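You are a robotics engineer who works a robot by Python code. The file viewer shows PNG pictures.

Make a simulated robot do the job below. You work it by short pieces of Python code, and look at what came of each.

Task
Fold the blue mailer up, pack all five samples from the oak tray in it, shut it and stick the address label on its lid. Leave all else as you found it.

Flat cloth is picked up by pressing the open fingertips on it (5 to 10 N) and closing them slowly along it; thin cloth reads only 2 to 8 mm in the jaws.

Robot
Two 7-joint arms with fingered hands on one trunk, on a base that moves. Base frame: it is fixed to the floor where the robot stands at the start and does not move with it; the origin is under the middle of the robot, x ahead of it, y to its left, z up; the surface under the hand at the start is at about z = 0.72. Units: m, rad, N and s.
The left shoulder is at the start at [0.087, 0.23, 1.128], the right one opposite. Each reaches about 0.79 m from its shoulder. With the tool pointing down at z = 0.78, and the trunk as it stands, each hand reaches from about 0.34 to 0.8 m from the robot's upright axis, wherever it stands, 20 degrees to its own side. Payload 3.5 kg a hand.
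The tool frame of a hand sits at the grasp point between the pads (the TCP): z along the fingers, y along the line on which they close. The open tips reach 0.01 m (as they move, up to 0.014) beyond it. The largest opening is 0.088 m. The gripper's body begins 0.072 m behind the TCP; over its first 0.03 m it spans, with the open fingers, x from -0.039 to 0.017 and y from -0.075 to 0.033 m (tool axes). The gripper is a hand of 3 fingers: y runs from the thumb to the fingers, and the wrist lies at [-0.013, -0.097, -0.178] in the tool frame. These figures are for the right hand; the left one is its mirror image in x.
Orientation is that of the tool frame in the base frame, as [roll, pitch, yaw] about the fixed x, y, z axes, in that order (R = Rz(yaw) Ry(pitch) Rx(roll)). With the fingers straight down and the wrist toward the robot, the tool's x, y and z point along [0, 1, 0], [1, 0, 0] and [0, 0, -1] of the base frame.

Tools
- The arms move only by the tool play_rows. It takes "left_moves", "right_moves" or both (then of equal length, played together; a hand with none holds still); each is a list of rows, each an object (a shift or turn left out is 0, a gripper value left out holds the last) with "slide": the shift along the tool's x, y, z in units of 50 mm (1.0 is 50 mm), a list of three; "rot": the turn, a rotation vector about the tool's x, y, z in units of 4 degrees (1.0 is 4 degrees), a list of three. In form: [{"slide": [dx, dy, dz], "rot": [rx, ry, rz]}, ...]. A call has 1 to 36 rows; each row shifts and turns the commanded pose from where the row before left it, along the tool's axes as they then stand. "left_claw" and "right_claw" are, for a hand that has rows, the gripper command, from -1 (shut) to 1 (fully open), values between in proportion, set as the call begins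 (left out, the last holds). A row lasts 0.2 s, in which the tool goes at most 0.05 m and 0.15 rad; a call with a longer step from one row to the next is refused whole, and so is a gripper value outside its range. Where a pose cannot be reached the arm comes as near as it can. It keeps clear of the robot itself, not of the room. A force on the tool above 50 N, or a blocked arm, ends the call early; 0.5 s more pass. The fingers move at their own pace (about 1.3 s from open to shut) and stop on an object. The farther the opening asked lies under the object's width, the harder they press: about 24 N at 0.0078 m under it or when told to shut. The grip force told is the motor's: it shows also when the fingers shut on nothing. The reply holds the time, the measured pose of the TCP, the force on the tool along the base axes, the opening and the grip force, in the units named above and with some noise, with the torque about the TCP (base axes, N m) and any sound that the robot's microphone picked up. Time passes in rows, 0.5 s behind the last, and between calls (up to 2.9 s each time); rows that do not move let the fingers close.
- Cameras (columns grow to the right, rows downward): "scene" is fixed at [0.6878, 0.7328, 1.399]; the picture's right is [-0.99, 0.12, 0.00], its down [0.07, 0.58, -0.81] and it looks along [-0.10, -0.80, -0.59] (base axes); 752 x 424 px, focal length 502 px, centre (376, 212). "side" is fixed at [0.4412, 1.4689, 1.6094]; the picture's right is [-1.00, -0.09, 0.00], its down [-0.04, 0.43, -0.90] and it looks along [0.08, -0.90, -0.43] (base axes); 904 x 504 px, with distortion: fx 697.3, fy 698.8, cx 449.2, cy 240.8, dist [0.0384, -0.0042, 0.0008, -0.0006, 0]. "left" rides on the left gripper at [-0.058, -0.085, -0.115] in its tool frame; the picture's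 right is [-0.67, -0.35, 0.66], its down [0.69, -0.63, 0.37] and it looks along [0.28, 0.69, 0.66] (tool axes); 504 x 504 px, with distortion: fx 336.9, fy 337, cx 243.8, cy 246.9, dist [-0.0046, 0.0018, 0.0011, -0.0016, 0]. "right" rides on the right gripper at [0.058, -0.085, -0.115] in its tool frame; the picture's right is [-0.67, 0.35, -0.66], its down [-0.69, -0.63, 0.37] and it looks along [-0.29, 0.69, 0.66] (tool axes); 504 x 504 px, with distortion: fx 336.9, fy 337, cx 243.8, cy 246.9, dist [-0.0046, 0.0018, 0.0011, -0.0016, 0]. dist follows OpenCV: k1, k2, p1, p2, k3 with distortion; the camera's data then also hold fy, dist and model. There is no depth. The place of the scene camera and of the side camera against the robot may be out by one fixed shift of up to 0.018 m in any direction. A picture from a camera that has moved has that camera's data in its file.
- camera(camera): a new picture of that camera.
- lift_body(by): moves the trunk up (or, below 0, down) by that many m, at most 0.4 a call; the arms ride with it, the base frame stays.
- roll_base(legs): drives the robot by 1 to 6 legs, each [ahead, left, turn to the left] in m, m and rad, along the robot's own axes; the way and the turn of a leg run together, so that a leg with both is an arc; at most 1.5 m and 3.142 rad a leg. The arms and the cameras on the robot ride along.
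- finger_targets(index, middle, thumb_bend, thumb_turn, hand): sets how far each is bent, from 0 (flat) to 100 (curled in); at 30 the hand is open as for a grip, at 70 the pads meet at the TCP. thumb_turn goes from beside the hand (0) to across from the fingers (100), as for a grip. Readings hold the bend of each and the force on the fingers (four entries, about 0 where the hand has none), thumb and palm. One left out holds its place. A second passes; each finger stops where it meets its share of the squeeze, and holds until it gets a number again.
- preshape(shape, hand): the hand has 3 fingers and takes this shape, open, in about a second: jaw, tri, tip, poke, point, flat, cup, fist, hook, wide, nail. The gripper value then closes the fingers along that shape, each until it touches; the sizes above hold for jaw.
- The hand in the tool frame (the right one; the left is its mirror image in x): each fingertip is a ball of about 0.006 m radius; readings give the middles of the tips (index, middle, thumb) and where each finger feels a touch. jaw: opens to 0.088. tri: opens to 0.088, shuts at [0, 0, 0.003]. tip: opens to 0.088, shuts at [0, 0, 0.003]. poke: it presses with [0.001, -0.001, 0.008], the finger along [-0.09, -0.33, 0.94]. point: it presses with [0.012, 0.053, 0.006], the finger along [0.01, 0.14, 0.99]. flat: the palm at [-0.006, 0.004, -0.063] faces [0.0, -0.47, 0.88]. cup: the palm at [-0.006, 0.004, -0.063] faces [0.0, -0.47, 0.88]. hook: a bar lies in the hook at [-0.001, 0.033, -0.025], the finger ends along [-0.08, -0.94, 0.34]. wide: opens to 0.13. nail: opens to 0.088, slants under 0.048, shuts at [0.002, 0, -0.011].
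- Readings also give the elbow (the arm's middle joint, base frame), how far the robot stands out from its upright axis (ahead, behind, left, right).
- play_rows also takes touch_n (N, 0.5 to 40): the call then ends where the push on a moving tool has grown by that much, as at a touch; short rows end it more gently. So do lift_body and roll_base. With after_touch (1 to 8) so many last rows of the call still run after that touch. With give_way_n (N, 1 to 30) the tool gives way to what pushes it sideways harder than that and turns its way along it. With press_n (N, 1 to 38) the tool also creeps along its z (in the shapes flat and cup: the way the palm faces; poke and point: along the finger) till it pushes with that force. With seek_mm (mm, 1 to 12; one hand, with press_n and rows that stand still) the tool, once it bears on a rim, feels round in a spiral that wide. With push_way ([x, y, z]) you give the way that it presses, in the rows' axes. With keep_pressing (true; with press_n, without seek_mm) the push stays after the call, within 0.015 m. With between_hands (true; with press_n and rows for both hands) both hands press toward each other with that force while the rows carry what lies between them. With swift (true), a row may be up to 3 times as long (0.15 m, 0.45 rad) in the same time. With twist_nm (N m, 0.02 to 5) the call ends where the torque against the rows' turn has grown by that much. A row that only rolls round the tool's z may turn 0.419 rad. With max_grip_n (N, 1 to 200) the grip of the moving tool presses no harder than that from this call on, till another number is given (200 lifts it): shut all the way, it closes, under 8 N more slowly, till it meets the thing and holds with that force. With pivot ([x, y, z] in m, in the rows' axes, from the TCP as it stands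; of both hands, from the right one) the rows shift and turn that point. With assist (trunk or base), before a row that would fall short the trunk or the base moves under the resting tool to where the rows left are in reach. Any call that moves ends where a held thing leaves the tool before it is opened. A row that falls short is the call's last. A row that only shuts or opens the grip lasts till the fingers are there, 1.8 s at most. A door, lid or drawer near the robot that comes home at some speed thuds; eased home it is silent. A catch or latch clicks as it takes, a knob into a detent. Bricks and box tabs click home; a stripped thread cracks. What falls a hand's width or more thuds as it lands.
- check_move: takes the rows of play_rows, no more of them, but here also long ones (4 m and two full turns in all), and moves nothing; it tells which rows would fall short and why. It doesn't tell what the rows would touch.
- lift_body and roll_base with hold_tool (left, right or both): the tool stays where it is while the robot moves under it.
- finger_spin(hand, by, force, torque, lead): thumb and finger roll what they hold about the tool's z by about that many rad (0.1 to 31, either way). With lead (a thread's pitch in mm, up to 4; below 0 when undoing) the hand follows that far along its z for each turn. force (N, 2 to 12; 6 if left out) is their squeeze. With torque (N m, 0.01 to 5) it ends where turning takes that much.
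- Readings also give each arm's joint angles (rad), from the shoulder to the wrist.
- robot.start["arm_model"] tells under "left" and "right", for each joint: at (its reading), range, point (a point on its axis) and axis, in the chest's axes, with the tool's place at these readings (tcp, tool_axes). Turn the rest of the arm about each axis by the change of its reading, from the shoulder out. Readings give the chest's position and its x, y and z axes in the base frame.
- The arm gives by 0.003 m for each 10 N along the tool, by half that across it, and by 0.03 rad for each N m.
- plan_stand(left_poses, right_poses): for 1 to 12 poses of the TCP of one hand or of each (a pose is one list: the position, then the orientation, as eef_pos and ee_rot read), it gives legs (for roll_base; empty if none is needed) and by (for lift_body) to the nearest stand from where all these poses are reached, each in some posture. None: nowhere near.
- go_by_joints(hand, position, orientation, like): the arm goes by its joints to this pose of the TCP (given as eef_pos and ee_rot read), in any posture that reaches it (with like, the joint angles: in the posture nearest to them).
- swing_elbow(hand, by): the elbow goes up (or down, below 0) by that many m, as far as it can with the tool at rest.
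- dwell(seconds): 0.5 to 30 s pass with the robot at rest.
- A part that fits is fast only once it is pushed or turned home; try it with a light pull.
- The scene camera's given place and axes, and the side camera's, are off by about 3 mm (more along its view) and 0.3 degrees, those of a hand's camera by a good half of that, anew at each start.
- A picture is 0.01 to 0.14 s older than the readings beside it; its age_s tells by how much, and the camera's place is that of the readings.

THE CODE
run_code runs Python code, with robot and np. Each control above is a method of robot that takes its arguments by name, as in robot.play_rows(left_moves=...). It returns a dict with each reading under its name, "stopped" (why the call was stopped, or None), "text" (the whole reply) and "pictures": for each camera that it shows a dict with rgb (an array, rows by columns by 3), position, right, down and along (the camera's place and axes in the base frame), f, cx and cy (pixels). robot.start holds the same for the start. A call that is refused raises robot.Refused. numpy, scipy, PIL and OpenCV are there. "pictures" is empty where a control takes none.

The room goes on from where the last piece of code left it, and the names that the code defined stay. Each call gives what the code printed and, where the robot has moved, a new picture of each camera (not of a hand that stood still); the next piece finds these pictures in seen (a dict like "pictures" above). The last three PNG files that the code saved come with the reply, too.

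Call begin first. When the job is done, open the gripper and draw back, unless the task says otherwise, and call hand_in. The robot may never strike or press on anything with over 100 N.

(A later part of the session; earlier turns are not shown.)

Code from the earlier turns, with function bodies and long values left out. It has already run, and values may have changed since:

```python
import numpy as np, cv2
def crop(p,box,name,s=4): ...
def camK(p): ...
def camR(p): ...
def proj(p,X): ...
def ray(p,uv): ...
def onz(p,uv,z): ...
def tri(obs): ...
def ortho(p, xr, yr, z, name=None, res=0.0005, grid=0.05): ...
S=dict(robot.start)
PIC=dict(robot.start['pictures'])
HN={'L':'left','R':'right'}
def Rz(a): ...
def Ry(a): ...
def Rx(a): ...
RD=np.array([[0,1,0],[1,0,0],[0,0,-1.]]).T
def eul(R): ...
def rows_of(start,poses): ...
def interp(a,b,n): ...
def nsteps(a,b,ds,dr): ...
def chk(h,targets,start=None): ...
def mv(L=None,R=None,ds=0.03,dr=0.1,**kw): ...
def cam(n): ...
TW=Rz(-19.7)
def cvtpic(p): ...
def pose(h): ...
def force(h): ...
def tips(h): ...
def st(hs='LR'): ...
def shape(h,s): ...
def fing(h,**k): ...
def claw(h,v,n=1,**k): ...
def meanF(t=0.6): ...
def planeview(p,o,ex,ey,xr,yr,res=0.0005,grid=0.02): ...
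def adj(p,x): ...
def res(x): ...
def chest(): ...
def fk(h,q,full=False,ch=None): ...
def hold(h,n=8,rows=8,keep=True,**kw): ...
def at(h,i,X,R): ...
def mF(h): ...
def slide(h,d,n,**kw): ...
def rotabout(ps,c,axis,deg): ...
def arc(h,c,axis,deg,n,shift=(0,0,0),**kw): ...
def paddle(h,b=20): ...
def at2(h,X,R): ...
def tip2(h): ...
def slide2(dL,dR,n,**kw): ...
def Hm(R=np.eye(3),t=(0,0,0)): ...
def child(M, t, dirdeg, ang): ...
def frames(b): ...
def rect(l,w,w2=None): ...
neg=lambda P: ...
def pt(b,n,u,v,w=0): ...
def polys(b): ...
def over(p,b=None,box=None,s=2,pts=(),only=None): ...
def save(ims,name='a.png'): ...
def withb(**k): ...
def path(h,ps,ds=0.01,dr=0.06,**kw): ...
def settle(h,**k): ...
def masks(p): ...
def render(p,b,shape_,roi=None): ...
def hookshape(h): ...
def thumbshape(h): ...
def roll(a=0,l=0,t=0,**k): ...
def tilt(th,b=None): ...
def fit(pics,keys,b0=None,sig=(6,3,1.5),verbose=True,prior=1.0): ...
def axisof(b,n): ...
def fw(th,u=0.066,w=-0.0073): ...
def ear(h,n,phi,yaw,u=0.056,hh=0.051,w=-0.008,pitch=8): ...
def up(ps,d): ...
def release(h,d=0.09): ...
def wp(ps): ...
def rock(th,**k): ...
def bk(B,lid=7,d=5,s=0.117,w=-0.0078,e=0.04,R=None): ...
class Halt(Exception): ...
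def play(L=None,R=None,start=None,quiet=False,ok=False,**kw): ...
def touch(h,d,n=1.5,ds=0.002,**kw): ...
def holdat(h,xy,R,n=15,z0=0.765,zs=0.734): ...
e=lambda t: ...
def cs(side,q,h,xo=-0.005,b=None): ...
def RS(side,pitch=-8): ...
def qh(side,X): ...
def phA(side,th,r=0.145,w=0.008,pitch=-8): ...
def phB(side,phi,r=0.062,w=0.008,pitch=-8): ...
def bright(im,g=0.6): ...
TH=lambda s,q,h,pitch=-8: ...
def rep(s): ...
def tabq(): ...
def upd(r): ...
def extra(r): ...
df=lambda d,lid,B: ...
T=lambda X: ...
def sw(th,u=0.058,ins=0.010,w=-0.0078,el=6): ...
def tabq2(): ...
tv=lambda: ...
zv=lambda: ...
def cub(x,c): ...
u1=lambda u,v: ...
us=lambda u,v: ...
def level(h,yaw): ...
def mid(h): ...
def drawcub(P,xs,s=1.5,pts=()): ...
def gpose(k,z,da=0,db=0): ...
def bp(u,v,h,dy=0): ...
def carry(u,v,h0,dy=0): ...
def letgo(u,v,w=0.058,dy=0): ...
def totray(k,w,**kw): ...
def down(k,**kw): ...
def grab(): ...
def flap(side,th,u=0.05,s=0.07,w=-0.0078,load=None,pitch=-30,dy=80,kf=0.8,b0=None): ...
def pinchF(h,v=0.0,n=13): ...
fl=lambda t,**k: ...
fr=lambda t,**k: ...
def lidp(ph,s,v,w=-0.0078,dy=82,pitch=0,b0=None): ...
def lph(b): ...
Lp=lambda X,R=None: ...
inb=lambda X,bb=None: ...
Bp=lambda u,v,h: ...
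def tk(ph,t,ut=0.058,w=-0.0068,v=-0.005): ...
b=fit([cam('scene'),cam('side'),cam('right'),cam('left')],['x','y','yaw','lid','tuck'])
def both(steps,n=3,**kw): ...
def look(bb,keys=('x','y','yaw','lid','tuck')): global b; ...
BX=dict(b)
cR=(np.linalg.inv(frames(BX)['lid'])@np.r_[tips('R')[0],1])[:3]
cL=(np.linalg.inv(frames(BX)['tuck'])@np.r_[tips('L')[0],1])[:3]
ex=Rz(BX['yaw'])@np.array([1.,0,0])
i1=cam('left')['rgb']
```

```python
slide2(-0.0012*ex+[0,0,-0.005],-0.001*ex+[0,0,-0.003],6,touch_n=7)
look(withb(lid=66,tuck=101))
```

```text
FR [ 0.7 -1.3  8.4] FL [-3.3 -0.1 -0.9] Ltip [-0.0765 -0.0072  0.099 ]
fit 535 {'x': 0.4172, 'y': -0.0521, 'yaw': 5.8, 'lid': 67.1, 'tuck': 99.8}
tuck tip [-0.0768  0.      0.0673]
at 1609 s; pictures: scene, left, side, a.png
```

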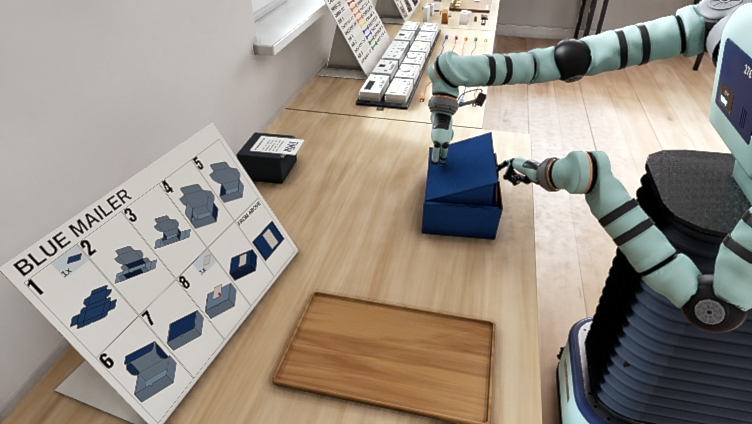

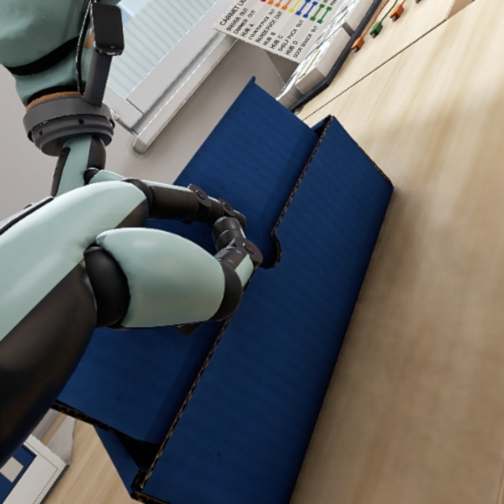

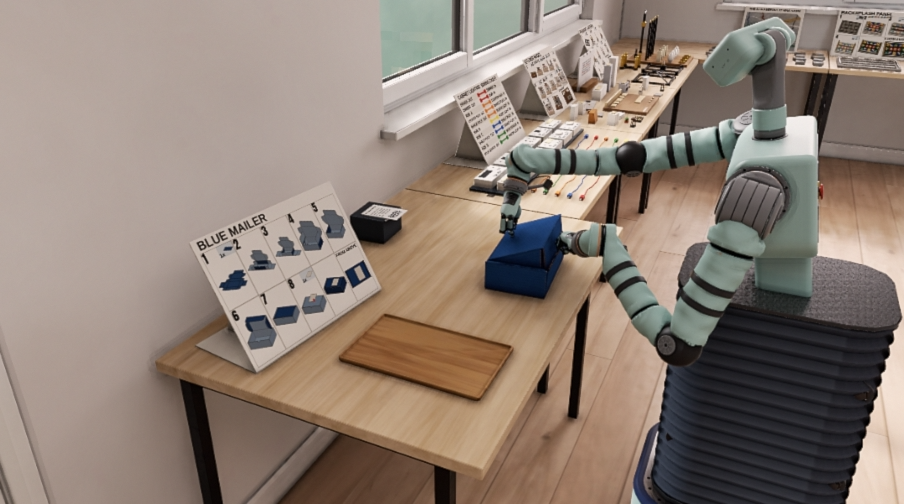

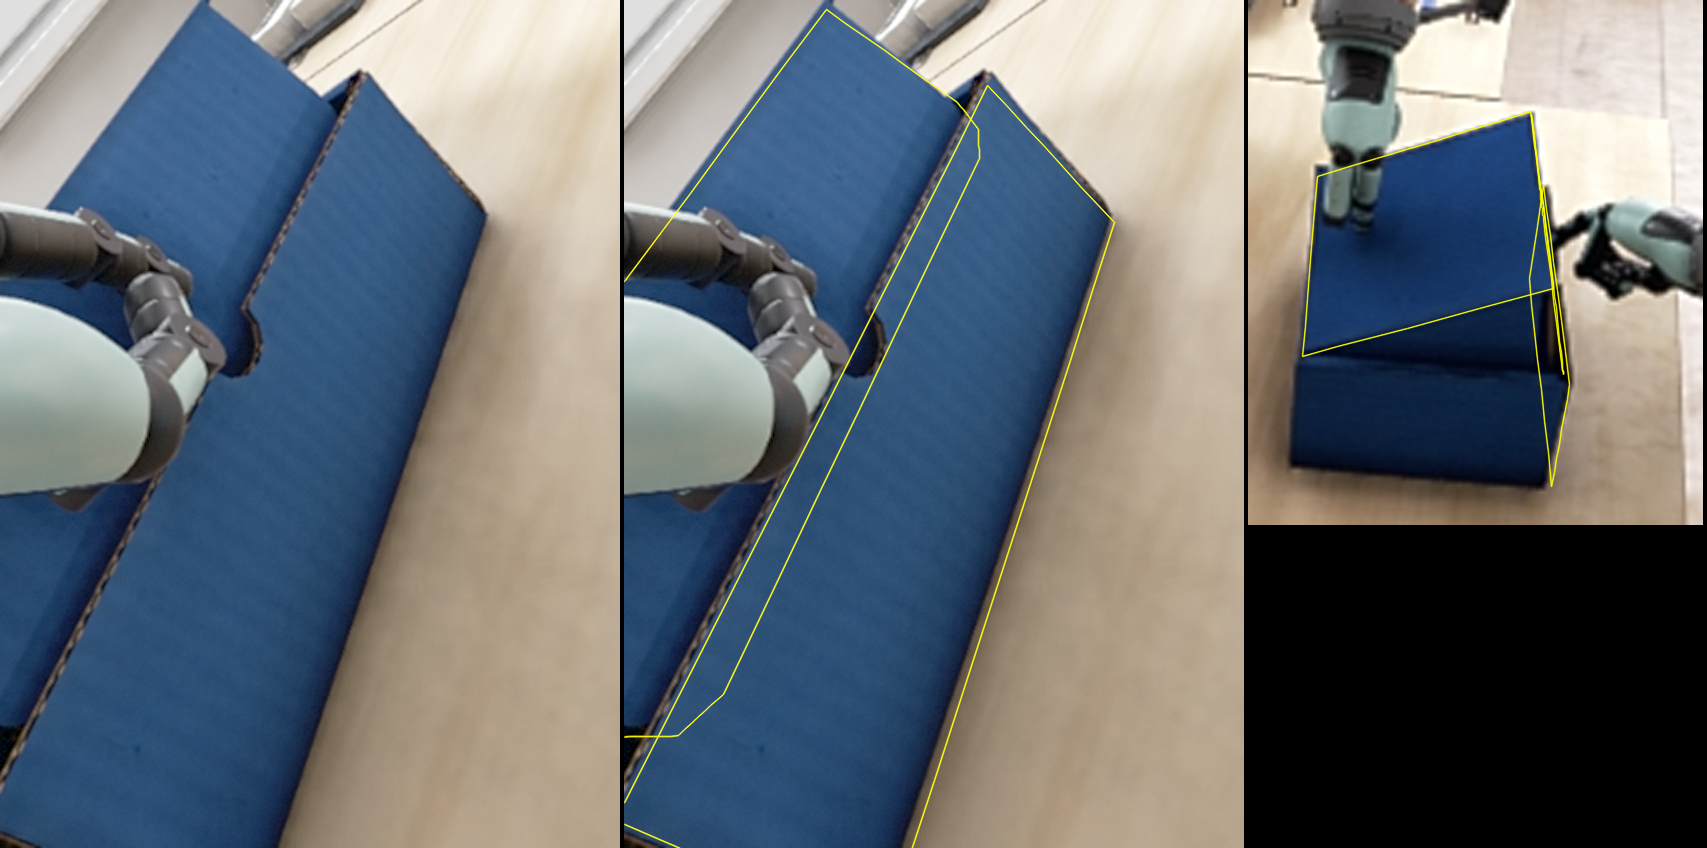

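```python
BX.update(x=0.4185,y=-0.0515,yaw=5.7)
slide2(-0.012*ex,[0,0,-0.001],5); slide('L',-0.045*ex+[0,0.01,0.01],6); meanF(0.5); print(mF('R'))
path('R',[lidp(70,0.055,-0.008,w=-0.007),lidp(74,0.08,-0.006,w=-0.007),lidp(79,0.105,-0.004,w=-0.007),lidp(84,0.125,-0.002,w=-0.007),lidp(88,0.135,0,w=-0.007)],ds=0.003,touch_n=10)
meanF(0.5); print(mF('R'),inb(tips('R')[0]))
touch('R',[0,0,-0.014],n=5,ds=0.001); meanF(1.0); print(mF('R'),inb(tips('R')[0]))
b=fit([cam('scene'),cam('side'),cam('right'),cam('left')],['x','y','yaw','lid'],withb(lid=90,tuck=88))
save([bright(PIC['left']['rgb']),bright(PIC['right']['rgb']),bright(over(PIC['scene'],None,(410,125,520,250),4))])
```

```text
[3.2551 0.8468 5.69  ]
[0.3239 0.3709 1.04  ] [-0.0569 -0.0034  0.0895]
  >> stopped in row 9 (right hand): touch
[-0.373  -1.3019  3.6   ] [-0.0585 -0.0019  0.0839]
fit 1058 {'x': 0.4141, 'y': -0.0508, 'yaw': 5.5, 'lid': 90.0}
at 1625 s; pictures: scene, right, left, side, a.png
```

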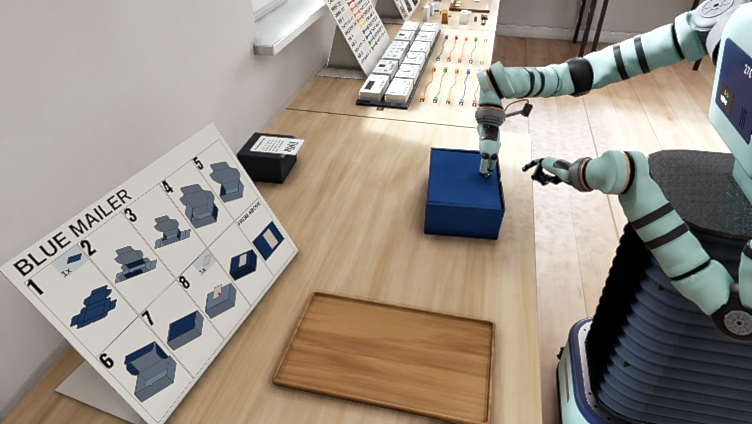

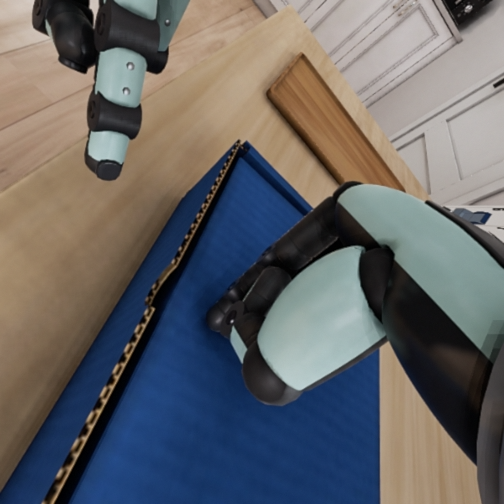

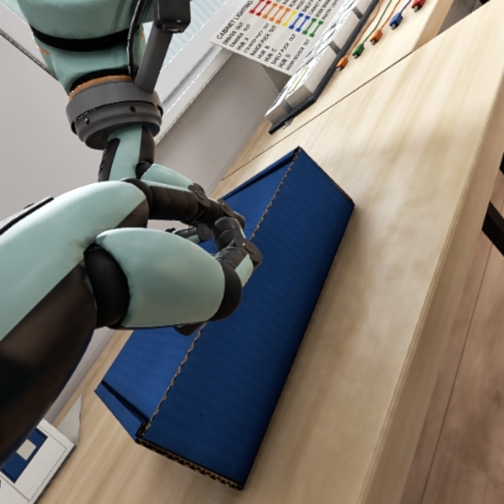

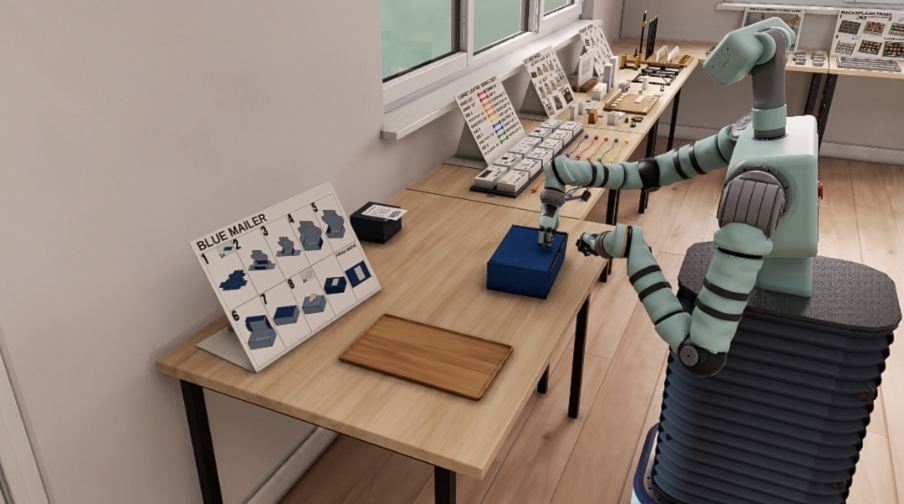

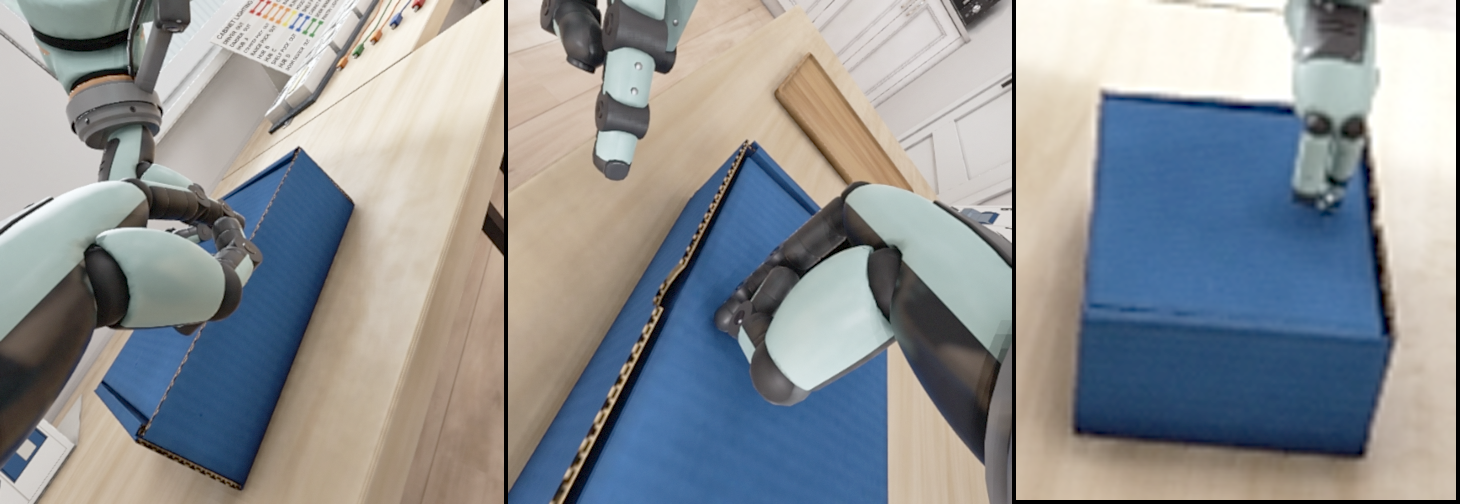

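```python
BX.update(x=0.4145,y=-0.051,yaw=5.5,lid=91,tuck=88)
dn=list(map(float,pose('R')[1].T@[0,0,-1]))
hold('R',8,rows=15,keep=False,push_way=dn); meanF(3); print(mF('R'),inb(tips('R')[0]))
for i in range(4):
    slide('R',[0,0,0.002],3); meanF(0.5); print(mF('R').round(1),inb(tips('R')[0]).round(4),S['right_finger forces'][0])
slide('R',[0,0,0.04],8); meanF(3)
b=fit([cam('scene'),cam('side'),cam('right'),cam('left')],['x','y','yaw','lid'])
save([bright(over(PIC['left'],None,s=1.5)),bright(over(PIC['right'],None,s=1.5))])
```

```text
[0.7154 0.4049 7.79  ] [-0.0526 -0.0028  0.0828]
[ 0.8 -0.3  6.3] [-0.0527 -0.0021  0.0823] 6.0
[-0.1 -0.5  0.7] [-0.0526 -0.      0.0826] 1.5
[-0.1 -0.7  1.8] [-0.0504  0.005   0.0829] 2.2
[ 0.1  0.2 -0.4] [-0.0501  0.0026  0.0849] 0.0
fit 884 {'x': 0.4141, 'y': -0.0509, 'yaw': 5.2, 'lid': 91.0}
at 1642 s; pictures: scene, right, side, a.png
```

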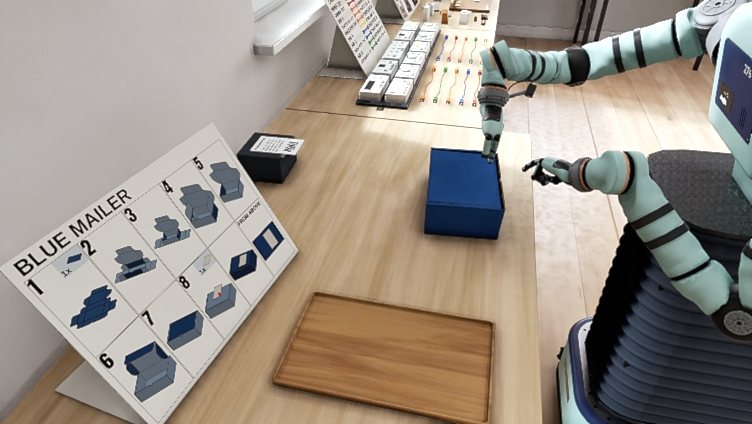

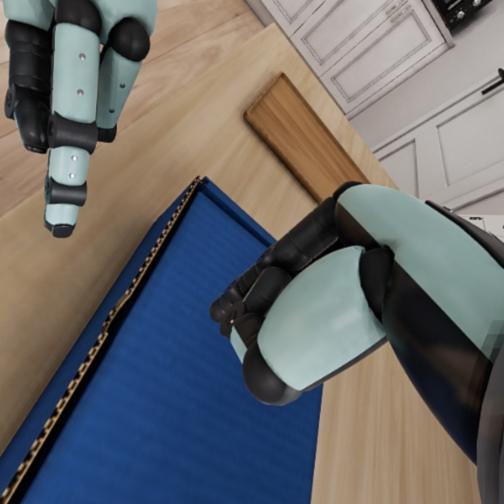

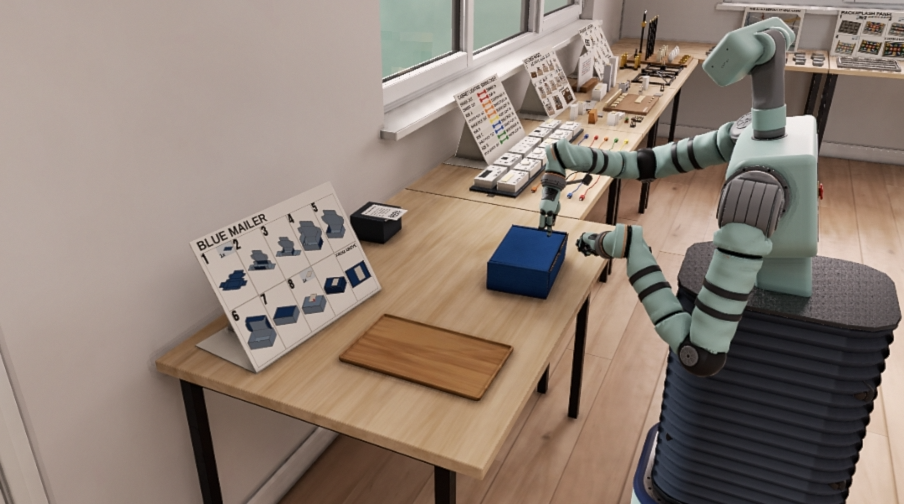

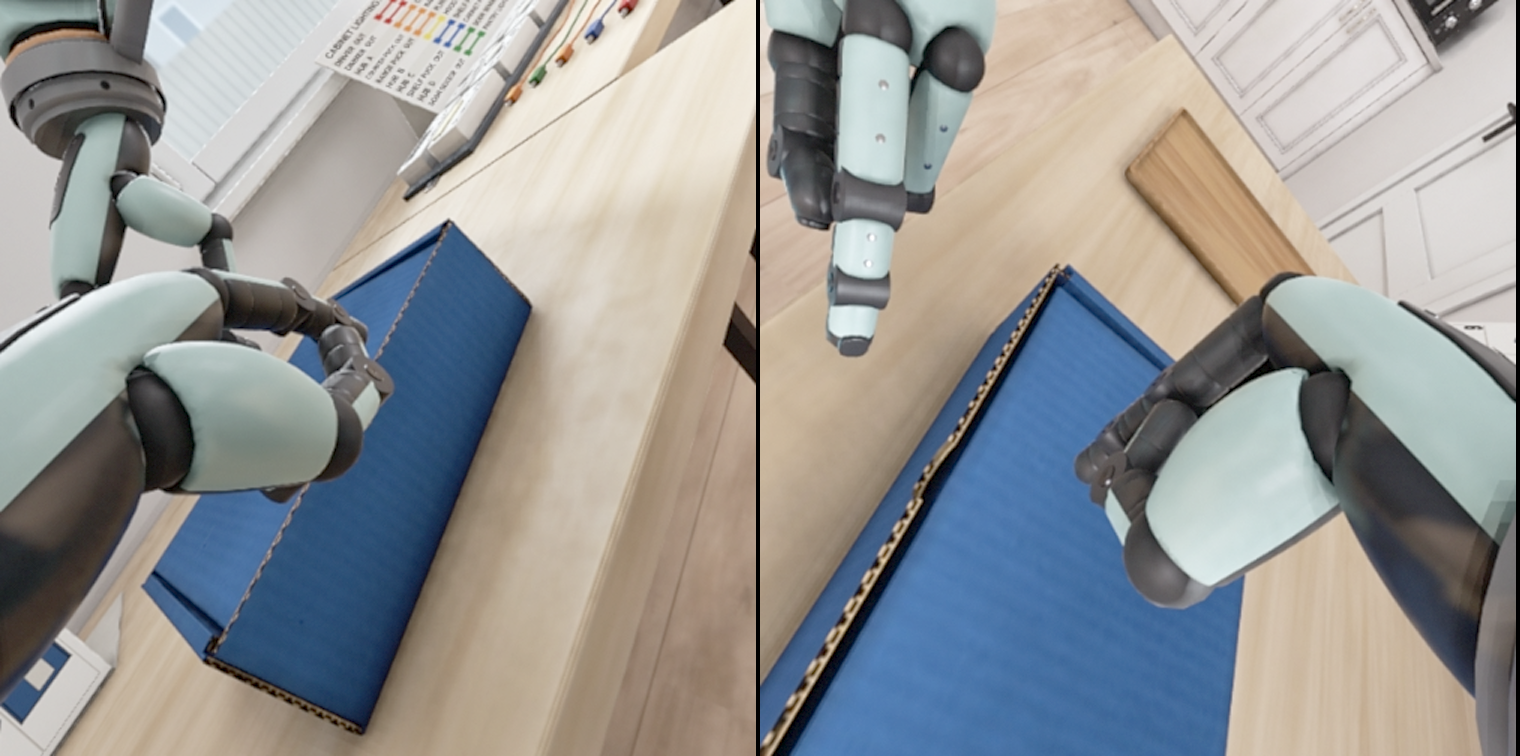

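```python
BX.update(x=0.4141,y=-0.0509,yaw=5.2,lid=91)
mv(L=([0.27,0.12,0.86],Rz(-35)@Ry(-15)@RD)); mv(L=([0.25,0.32,0.86],Rz(-5)@RD)); shape('L','jaw')
mv(R=([0.40,-0.26,0.89],Rz(20)@RD)); shape('R','jaw')
print([k for k in S.keys()])
roll(0.10,0.10)
print({k:S[k] for k in S if 'stand' in k or 'chest' in k or 'body' in k})
w=[(np.array([0.68,-0.19,0.93]),Rz(0)@Ry(-25)@RD)]
print(chk('R',w).split('\n')[0])
save([over(cam('scene'),None,(225,115,325,195),8),over(cam('side'),None,(335,185,425,255),8)])
```

```text
['stopped', 'text', 't', 'left_eef_pos', 'left_ee_rot', 'left_ft_force', 'left_wrist_torque', 'left_grip_width', 'left_gripper_force', 'left_shape', 'left_bend', 'left_finger forces', 'left_fingertips', 'left_joint angles', 'left_elbow', 'right_eef_pos', 'right_ee_rot', 'right_ft_force', 'right_wrist_torque', 'right_grip_width', 'right_gripper_force', 'right_shape', 'right_bend', 'right_finger forces', 'right_fingertips', 'right_joint angles', 'right_elbow', 'trunk travel left (down, up)', 'robot x, y, heading', 'stands out', 'chest position', 'chest axes', 'pictures', 'arm_model', "left joints allow a turn about the tool's z of", 'taken', "right joints allow a turn about the tool's z of", 'left_mean force', 'right_mean force', 'stopped in row 9 (right hand)', 'right_touch', 'stopped in row 7 (right hand)', 'stopped in row 5 (left hand)', 'left_still pressing with', 'left_touch', 'stopped in row 14 (right hand)', 'stopped in row 7 (left hand)', 'stopped in row 11 (left hand)', 'stopped in row 8 (right hand)', 'right_still pressing with', 'stopped in row 6 (left hand)', 'right hand out of reach, approached as far as the arm can', 'heard', 'stopped in row 13 (left hand)', 'stopped in row 5 (right hand)', 'stopped in row 13 (right hand)', 'stopped in row 4 (left hand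)', 'stopped in row 8 (left hand)', 'stopped in row 9 (left hand)', 'left hand out of reach, approached as far as the arm can']
robot [-0.0654  0.0422] -0.1
{'stands out': [0.631, 0.242, 0.554, 0.526], 'chest position': [-0.0128, 0.0521, 1.0944], 'chest axes': [[0.9195, -0.3337, -0.2078], [0.3411, 0.94, -0.0002], [0.1954, -0.0707, 0.9782]]}
every row is in reach
at 1653 s; pictures: scene, right, left, side, a.png
```

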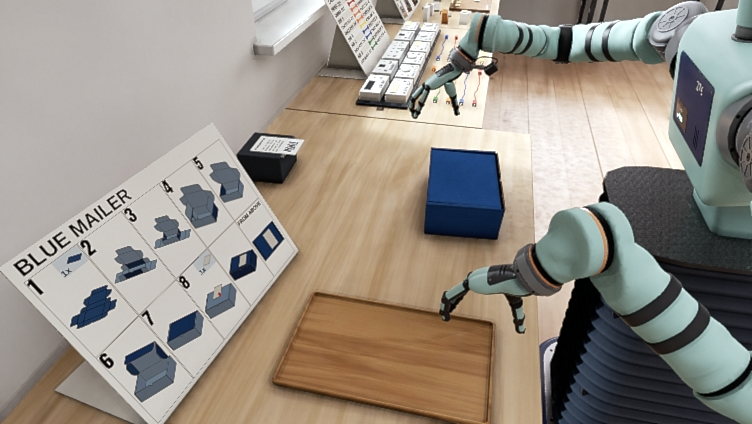

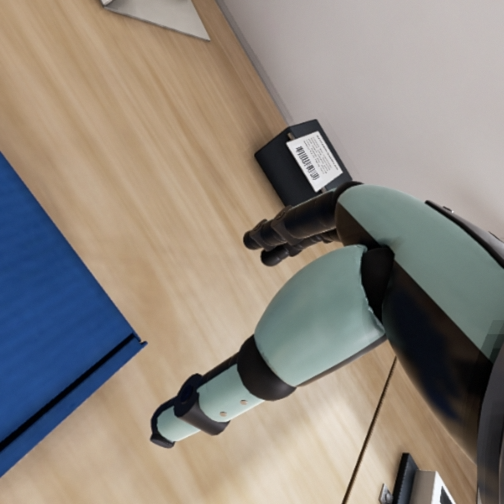

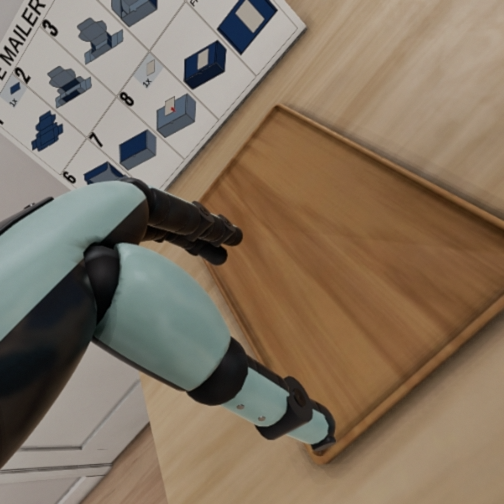

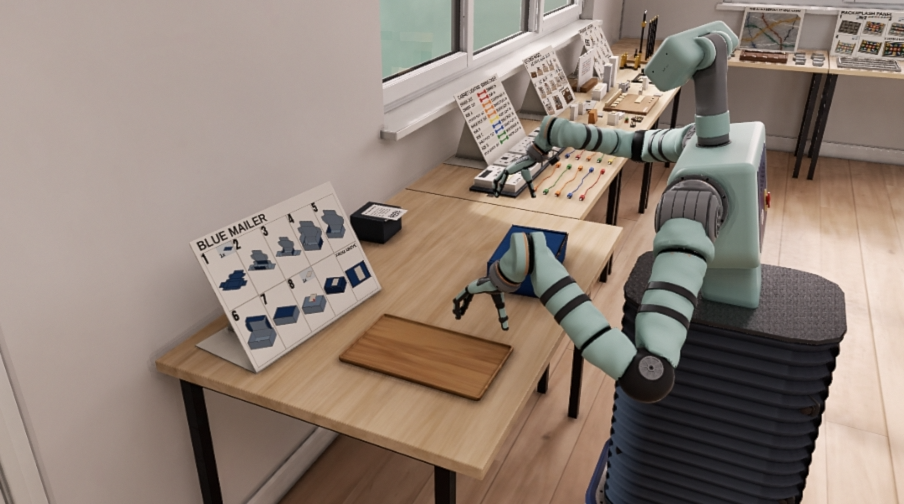

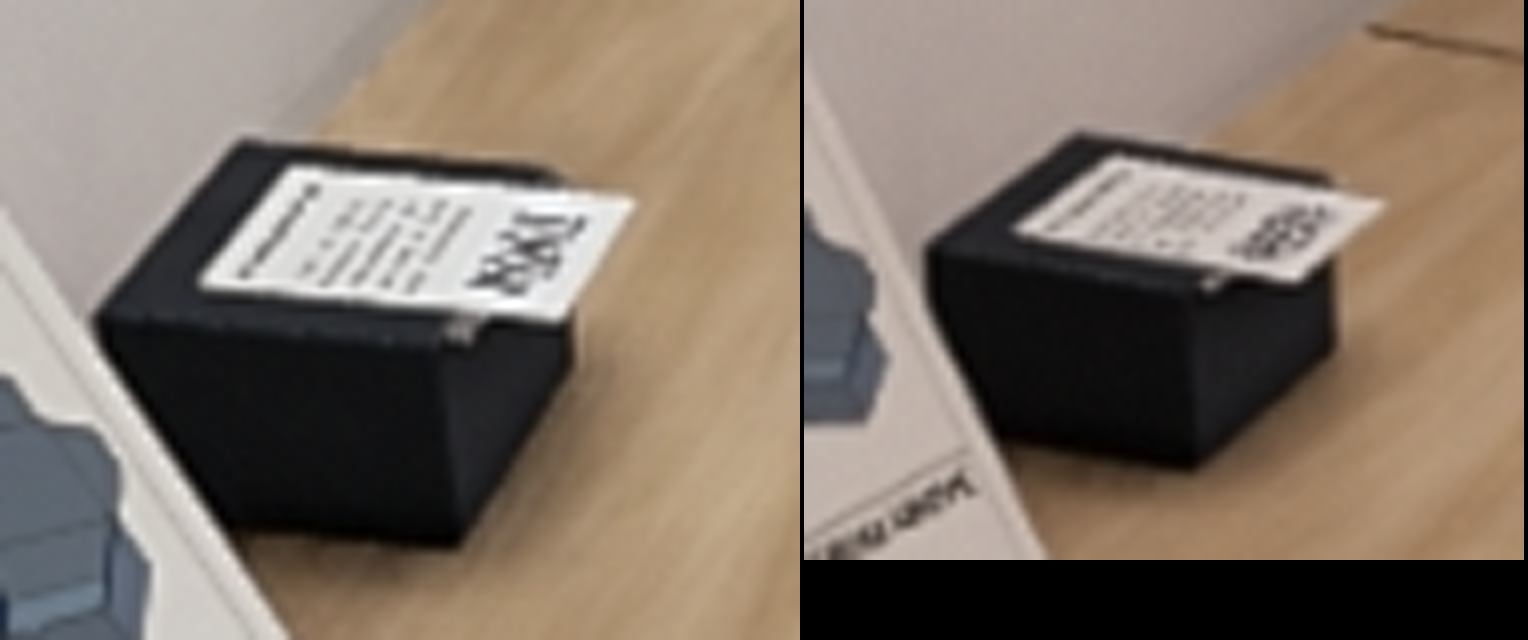

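```python
LS=PIC['scene']; LD=PIC['side']; L0=cam('right')
mv(R=([0.66,-0.20,0.90],Rz(0)@Ry(-25)@RD)); meanF(0.5); L1=cam('right')
for X,R in [([0.73,-0.17,0.90],Rz(0)@Ry(-25)@RD),([0.70,-0.17,0.86],Rz(0)@Ry(-35)@RD),([0.75,-0.17,0.93],Rz(0)@Ry(-35)@RD)]:
    print(chk('R',[(np.array(X),R)]).split('\n')[0][:200])
print(S['trunk travel left (down, up)'],TW.T@np.array(S['chest position']))
save([over(L1,None,s=2)])
```

```text
every row is in reach
every row is in reach
every row is in reach
[-0.175, 0.28] [-0.0306  0.0447  1.0935]
at 1658 s; pictures: scene, right, side, a.png
```

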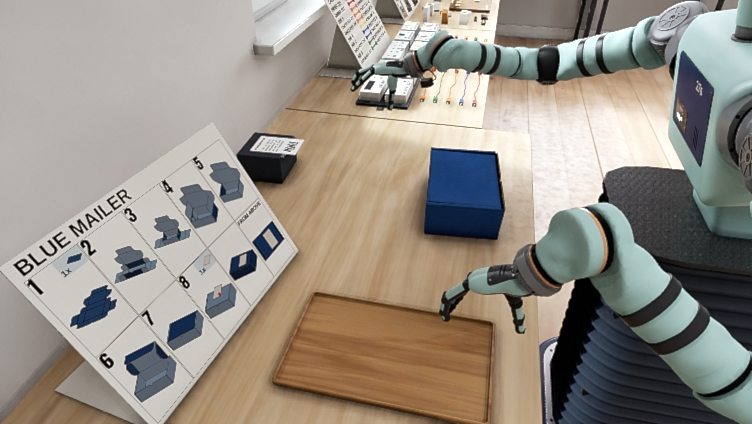

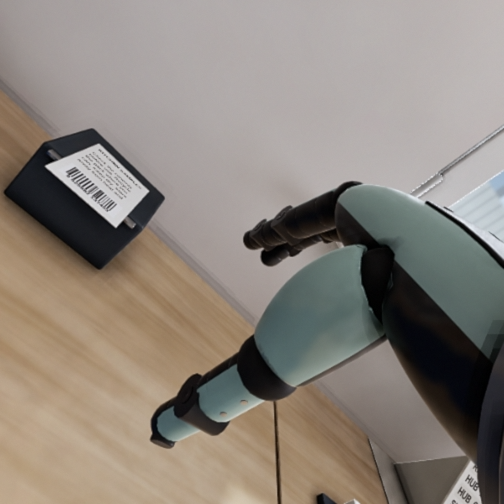

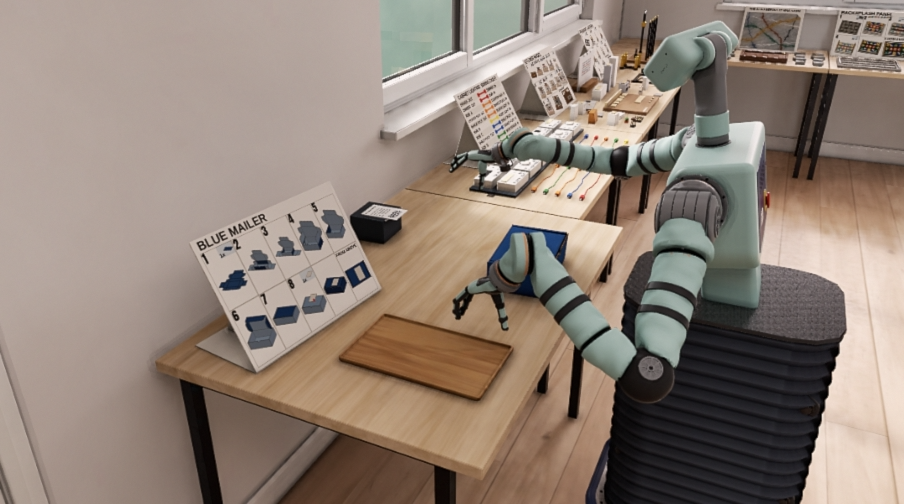

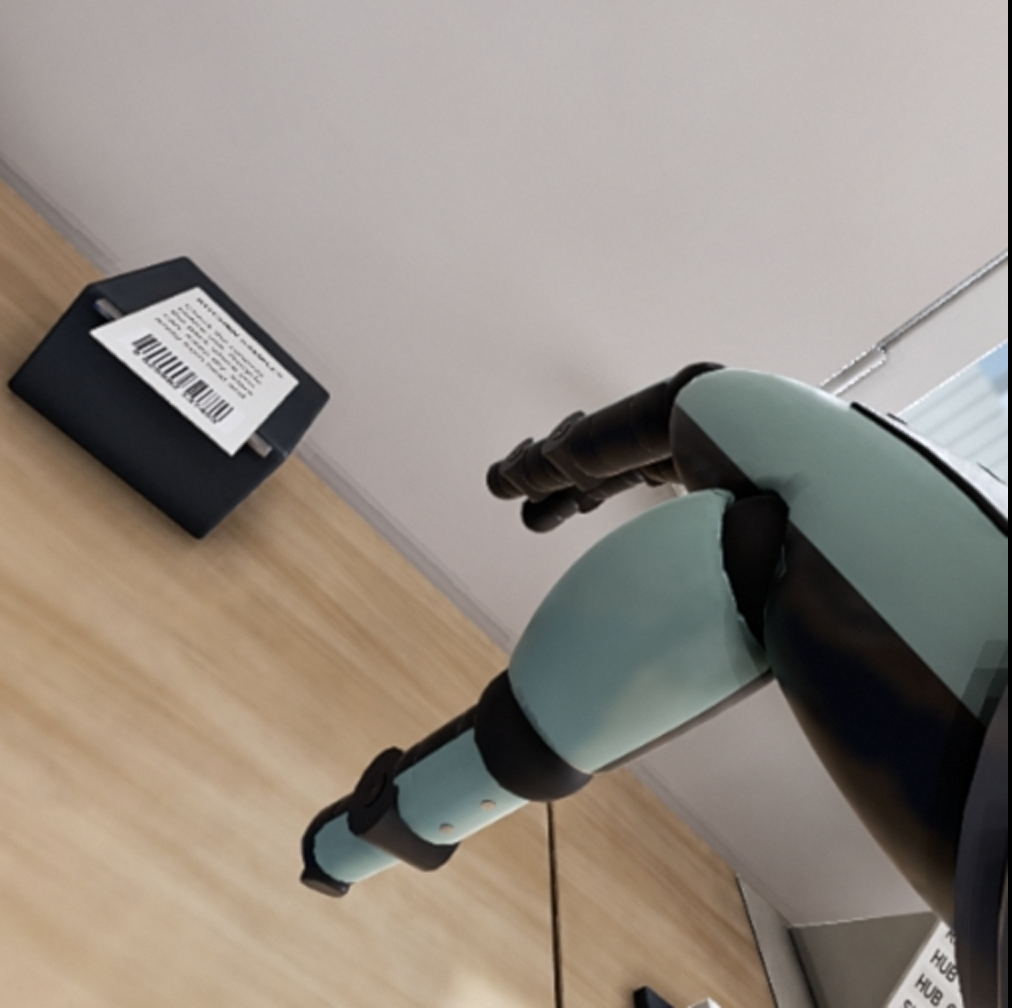

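```python
mv(R=([0.735,-0.13,0.885],Rz(0)@Ry(-22)@RD),ds=0.02); meanF(0.5); L2=cam('right')
save([over(L2,None,(0,100,300,400),4)])
save([over(L1,None,(0,110,180,280),6)],'b.png')
```

```text
at 1662 s; pictures: scene, right, side, a.png, b.png
```

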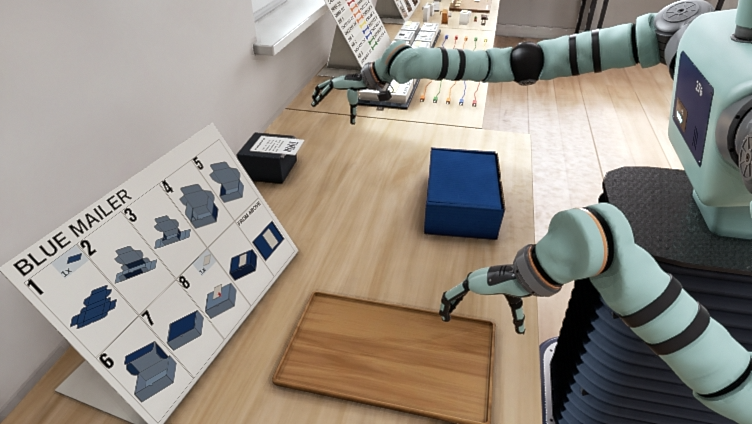

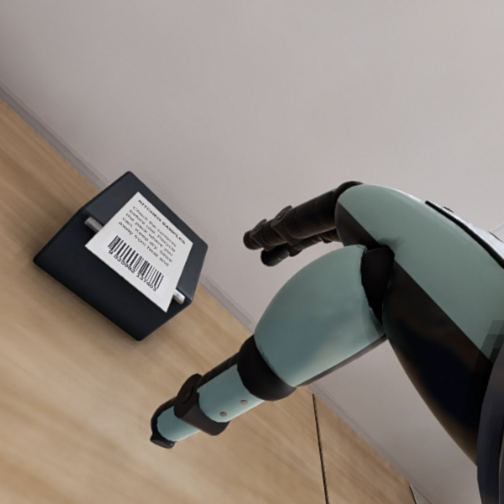

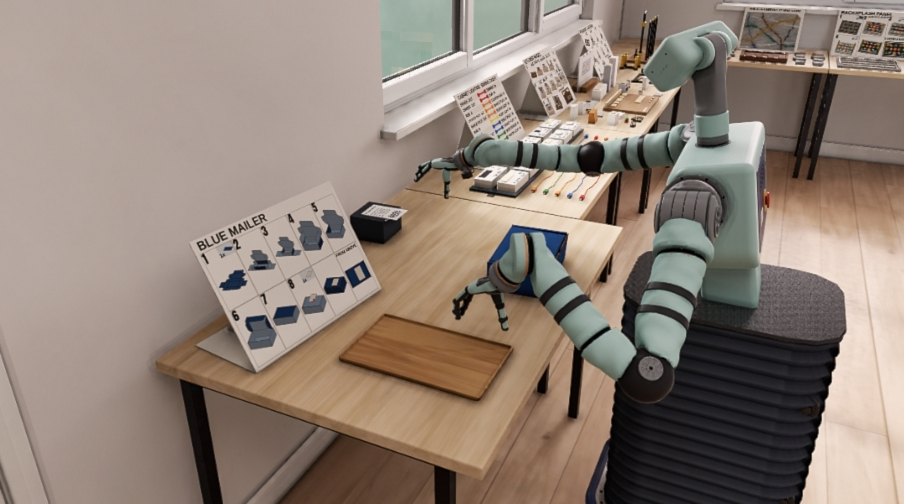

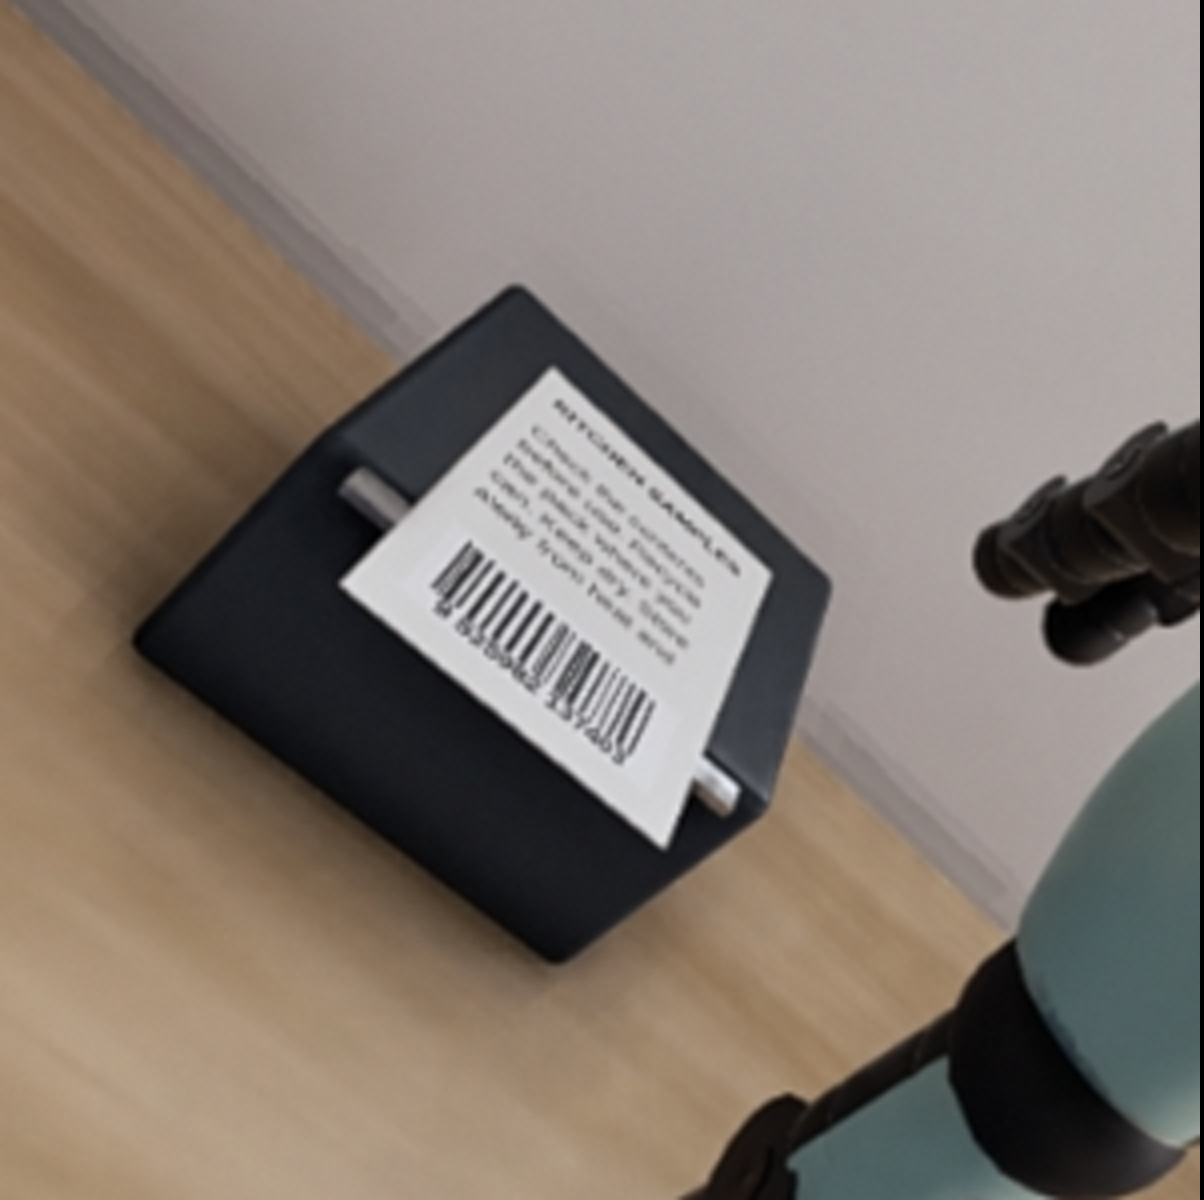

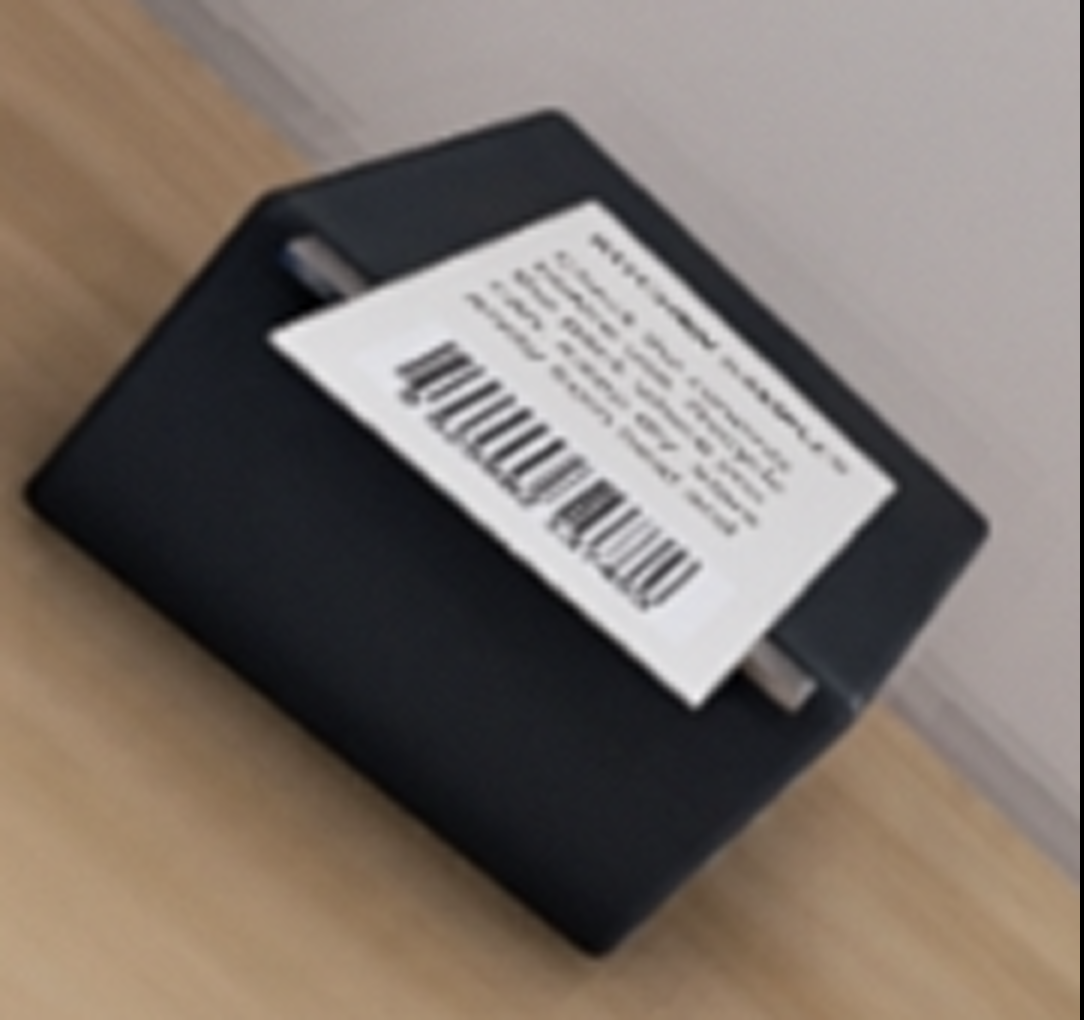

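```python
cvt=lambda o,s:(lambda u,v:((u+.5)/s-.5+o[0],(v+.5)/s-.5+o[1]))
c2=cvt((0,100),4); c1=cvt((0,110),6); cS=cvt((225,115),8); cD=cvt((335,185),8)
PT={'FL':[(L2,c2(555,365)),(L1,c1(595,199)),(LS,cS(196,288)),(LD,cD(1010-804,236))],
'FR':[(L2,c2(773,575)),(L1,c1(898,486)),(LS,cS(285,167)),(LD,cD(1107-804,157))],
'NR':[(L2,c2(666,851)),(L1,c1(694,711)),(LS,cS(640,200)),(LD,cD(1389-804,203))],
'NL':[(L2,c2(337,583)),(L1,c1(265,336)),(LS,cS(556,324)),(LD,cD(1296-804,284))],
'barL':[(L2,c2(346,480)),(L1,c1(292,248)),(LS,cS(457,335))],
'barR':[(L2,c2(733,803)),(L1,c1(805,698))],
'botL':[(L2,c2(133,643)),(L1,c1(22,497)),(LS,cS(462,548))],
'botR':[(L2,c2(556,967)),(L1,c1(598,960)),(LS,cS(575,365))],
'topL':[(L2,c2(322,437)),(L1,c1(270,190)),(LS,cS(440,345))],
'topR':[(L2,c2(770,803)),(L1,c1(864,705))]}
LB={}
for k,o in PT.items():
    X,e=tri(o); X2,e2=tri(o[:2]); LB[k]=X; print(k,X.round(4),np.array(e).round(1).tolist(),'hand only',X2.round(4))
print(np.linalg.norm(LB['FL']-LB['NL']),np.linalg.norm(LB['NR']-LB['NL']))
```

```text
FL [ 0.9338 -0.0592  0.7945] [[0.5, -0.8], [-0.1, 0.4], [-0.2, 0.2], [0.3, 0.0]] hand only [ 0.929  -0.0598  0.7965]
FR [ 0.9381 -0.1369  0.7946] [[1.5, -1.9], [0.5, 0.4], [-0.1, 0.7], [0.5, 0.3]] hand only [ 0.9297 -0.1359  0.797 ]
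NR [ 0.82   -0.141   0.7951] [[1.7, -1.8], [0.6, -0.4], [-0.1, 0.5], [0.6, 0.4]] hand only [ 0.8176 -0.1406  0.7952]
NL [ 0.8182 -0.0635  0.794 ] [[1.9, -1.8], [0.1, 0.2], [0.3, 0.3], [0.1, 0.3]] hand only [ 0.8142 -0.064   0.7958]
barL [ 0.8445 -0.051   0.7926] [[2.3, -1.3], [-0.0, -0.1], [0.5, 0.7]] hand only [ 0.8419 -0.0512  0.7932]
barR [ 0.8466 -0.1512  0.7934] [[0.9, -0.4], [-0.8, 0.3]] hand only [ 0.8466 -0.1512  0.7934]
botL [ 0.8483 -0.0427  0.7229] [[1.3, -0.7], [-0.1, -0.1], [0.3, 0.3]] hand only [ 0.8468 -0.0428  0.7234]
botR [ 0.8547 -0.1596  0.7205] [[1.6, -1.2], [-0.5, 0.2], [0.3, 0.4]] hand only [ 0.8524 -0.1592  0.7217]
topL [ 0.8468 -0.0425  0.7948] [[2.5, -1.3], [-1.4, 0.5], [0.3, 0.3]] hand only [ 0.843  -0.0432  0.7967]
topR [ 0.8529 -0.1588  0.796 ] [[1.5, -0.7], [-1.3, 0.5]] hand only [ 0.8529 -0.1588  0.796 ]
0.11574618501027817 0.0774566584439327
at 1662 s; pictures: none, as the robot has not moved
```

```python
mv(R=([0.50,-0.33,0.93],Rz(-20)@Ry(-30)@RD))
roll(0,0,np.radians(25)); st()
def shoulder(h):
    c=np.array(S['chest position']); A=np.array(S['chest axes']); P=np.array(robot.start['arm_model'][HN[h]]['point'])
    return TW.T@(c+A.T@P[1])
print('shoulder',shoulder('R'),'elbow',TW.T@np.array(S['right_elbow']), robot.start['arm_model']['right']['range'])
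LP=(np.array([0.831,-0.102,0.795]),Rz(2)@Ry(-62)@RD)
print(robot.plan_stand(right_poses=[wp(LP)]))
print(chk('R',[(LP[0]+[-0.08,0,0.04],LP[1]),LP]).split('\n')[0])
```

```text
robot [-0.0639  0.0473] 25.1
L [0.1543 0.5626 0.8582] z [-0.   -0.01 -1.  ] y [ 0.94  0.34 -0.  ] F [ 0.3  0.3 -0.2] w 0.0828 jaw ff [0.1, 0.0, 0.0, 0.0, 0.1, 0.0] q [ 0.08  0.88  0.35  2.28  1.47 -1.8   0.85]
R [ 0.6052 -0.0552  0.9321] z [ 0.49  0.04 -0.87] y [0.87 0.08 0.49] F [-0.2 -0.4 -0.2] w 0.0815 jaw ff [0.0, 0.0, 0.1, 0.0, 0.0, 0.0] q [ 0.47  1.04 -0.13  2.14  0.66 -1.56  1.47]
shoulder [ 0.1054 -0.138   1.0872] elbow [ 0.3005 -0.3206  0.9418] [[-1.15192, 2.96706], [-0.40143, 2.56563], [-2.56563, 2.56563], [0.03491, 2.51327], [-2.86234, 2.86234], [-2.86234, 2.86234], [-3.00197, 3.00197]]
{'stopped': None, 'text': 'legs: [[0.075, 0.0, 0.0]]\nby: -0.1', 'legs': [[0.075, 0.0, 0.0]], 'by': -0.1, 'pictures': {}}
right hand would fall short: row 2 (row 2: joint 7 at its end (1 is at the shoulder); short by 0.009 m and 0.0 rad; the last pose is in reach with the trunk moved by -0.05 m; with assist the robot looks for a place from which the rows are in reach)
at 1669 s; pictures: scene, right, left, side
```

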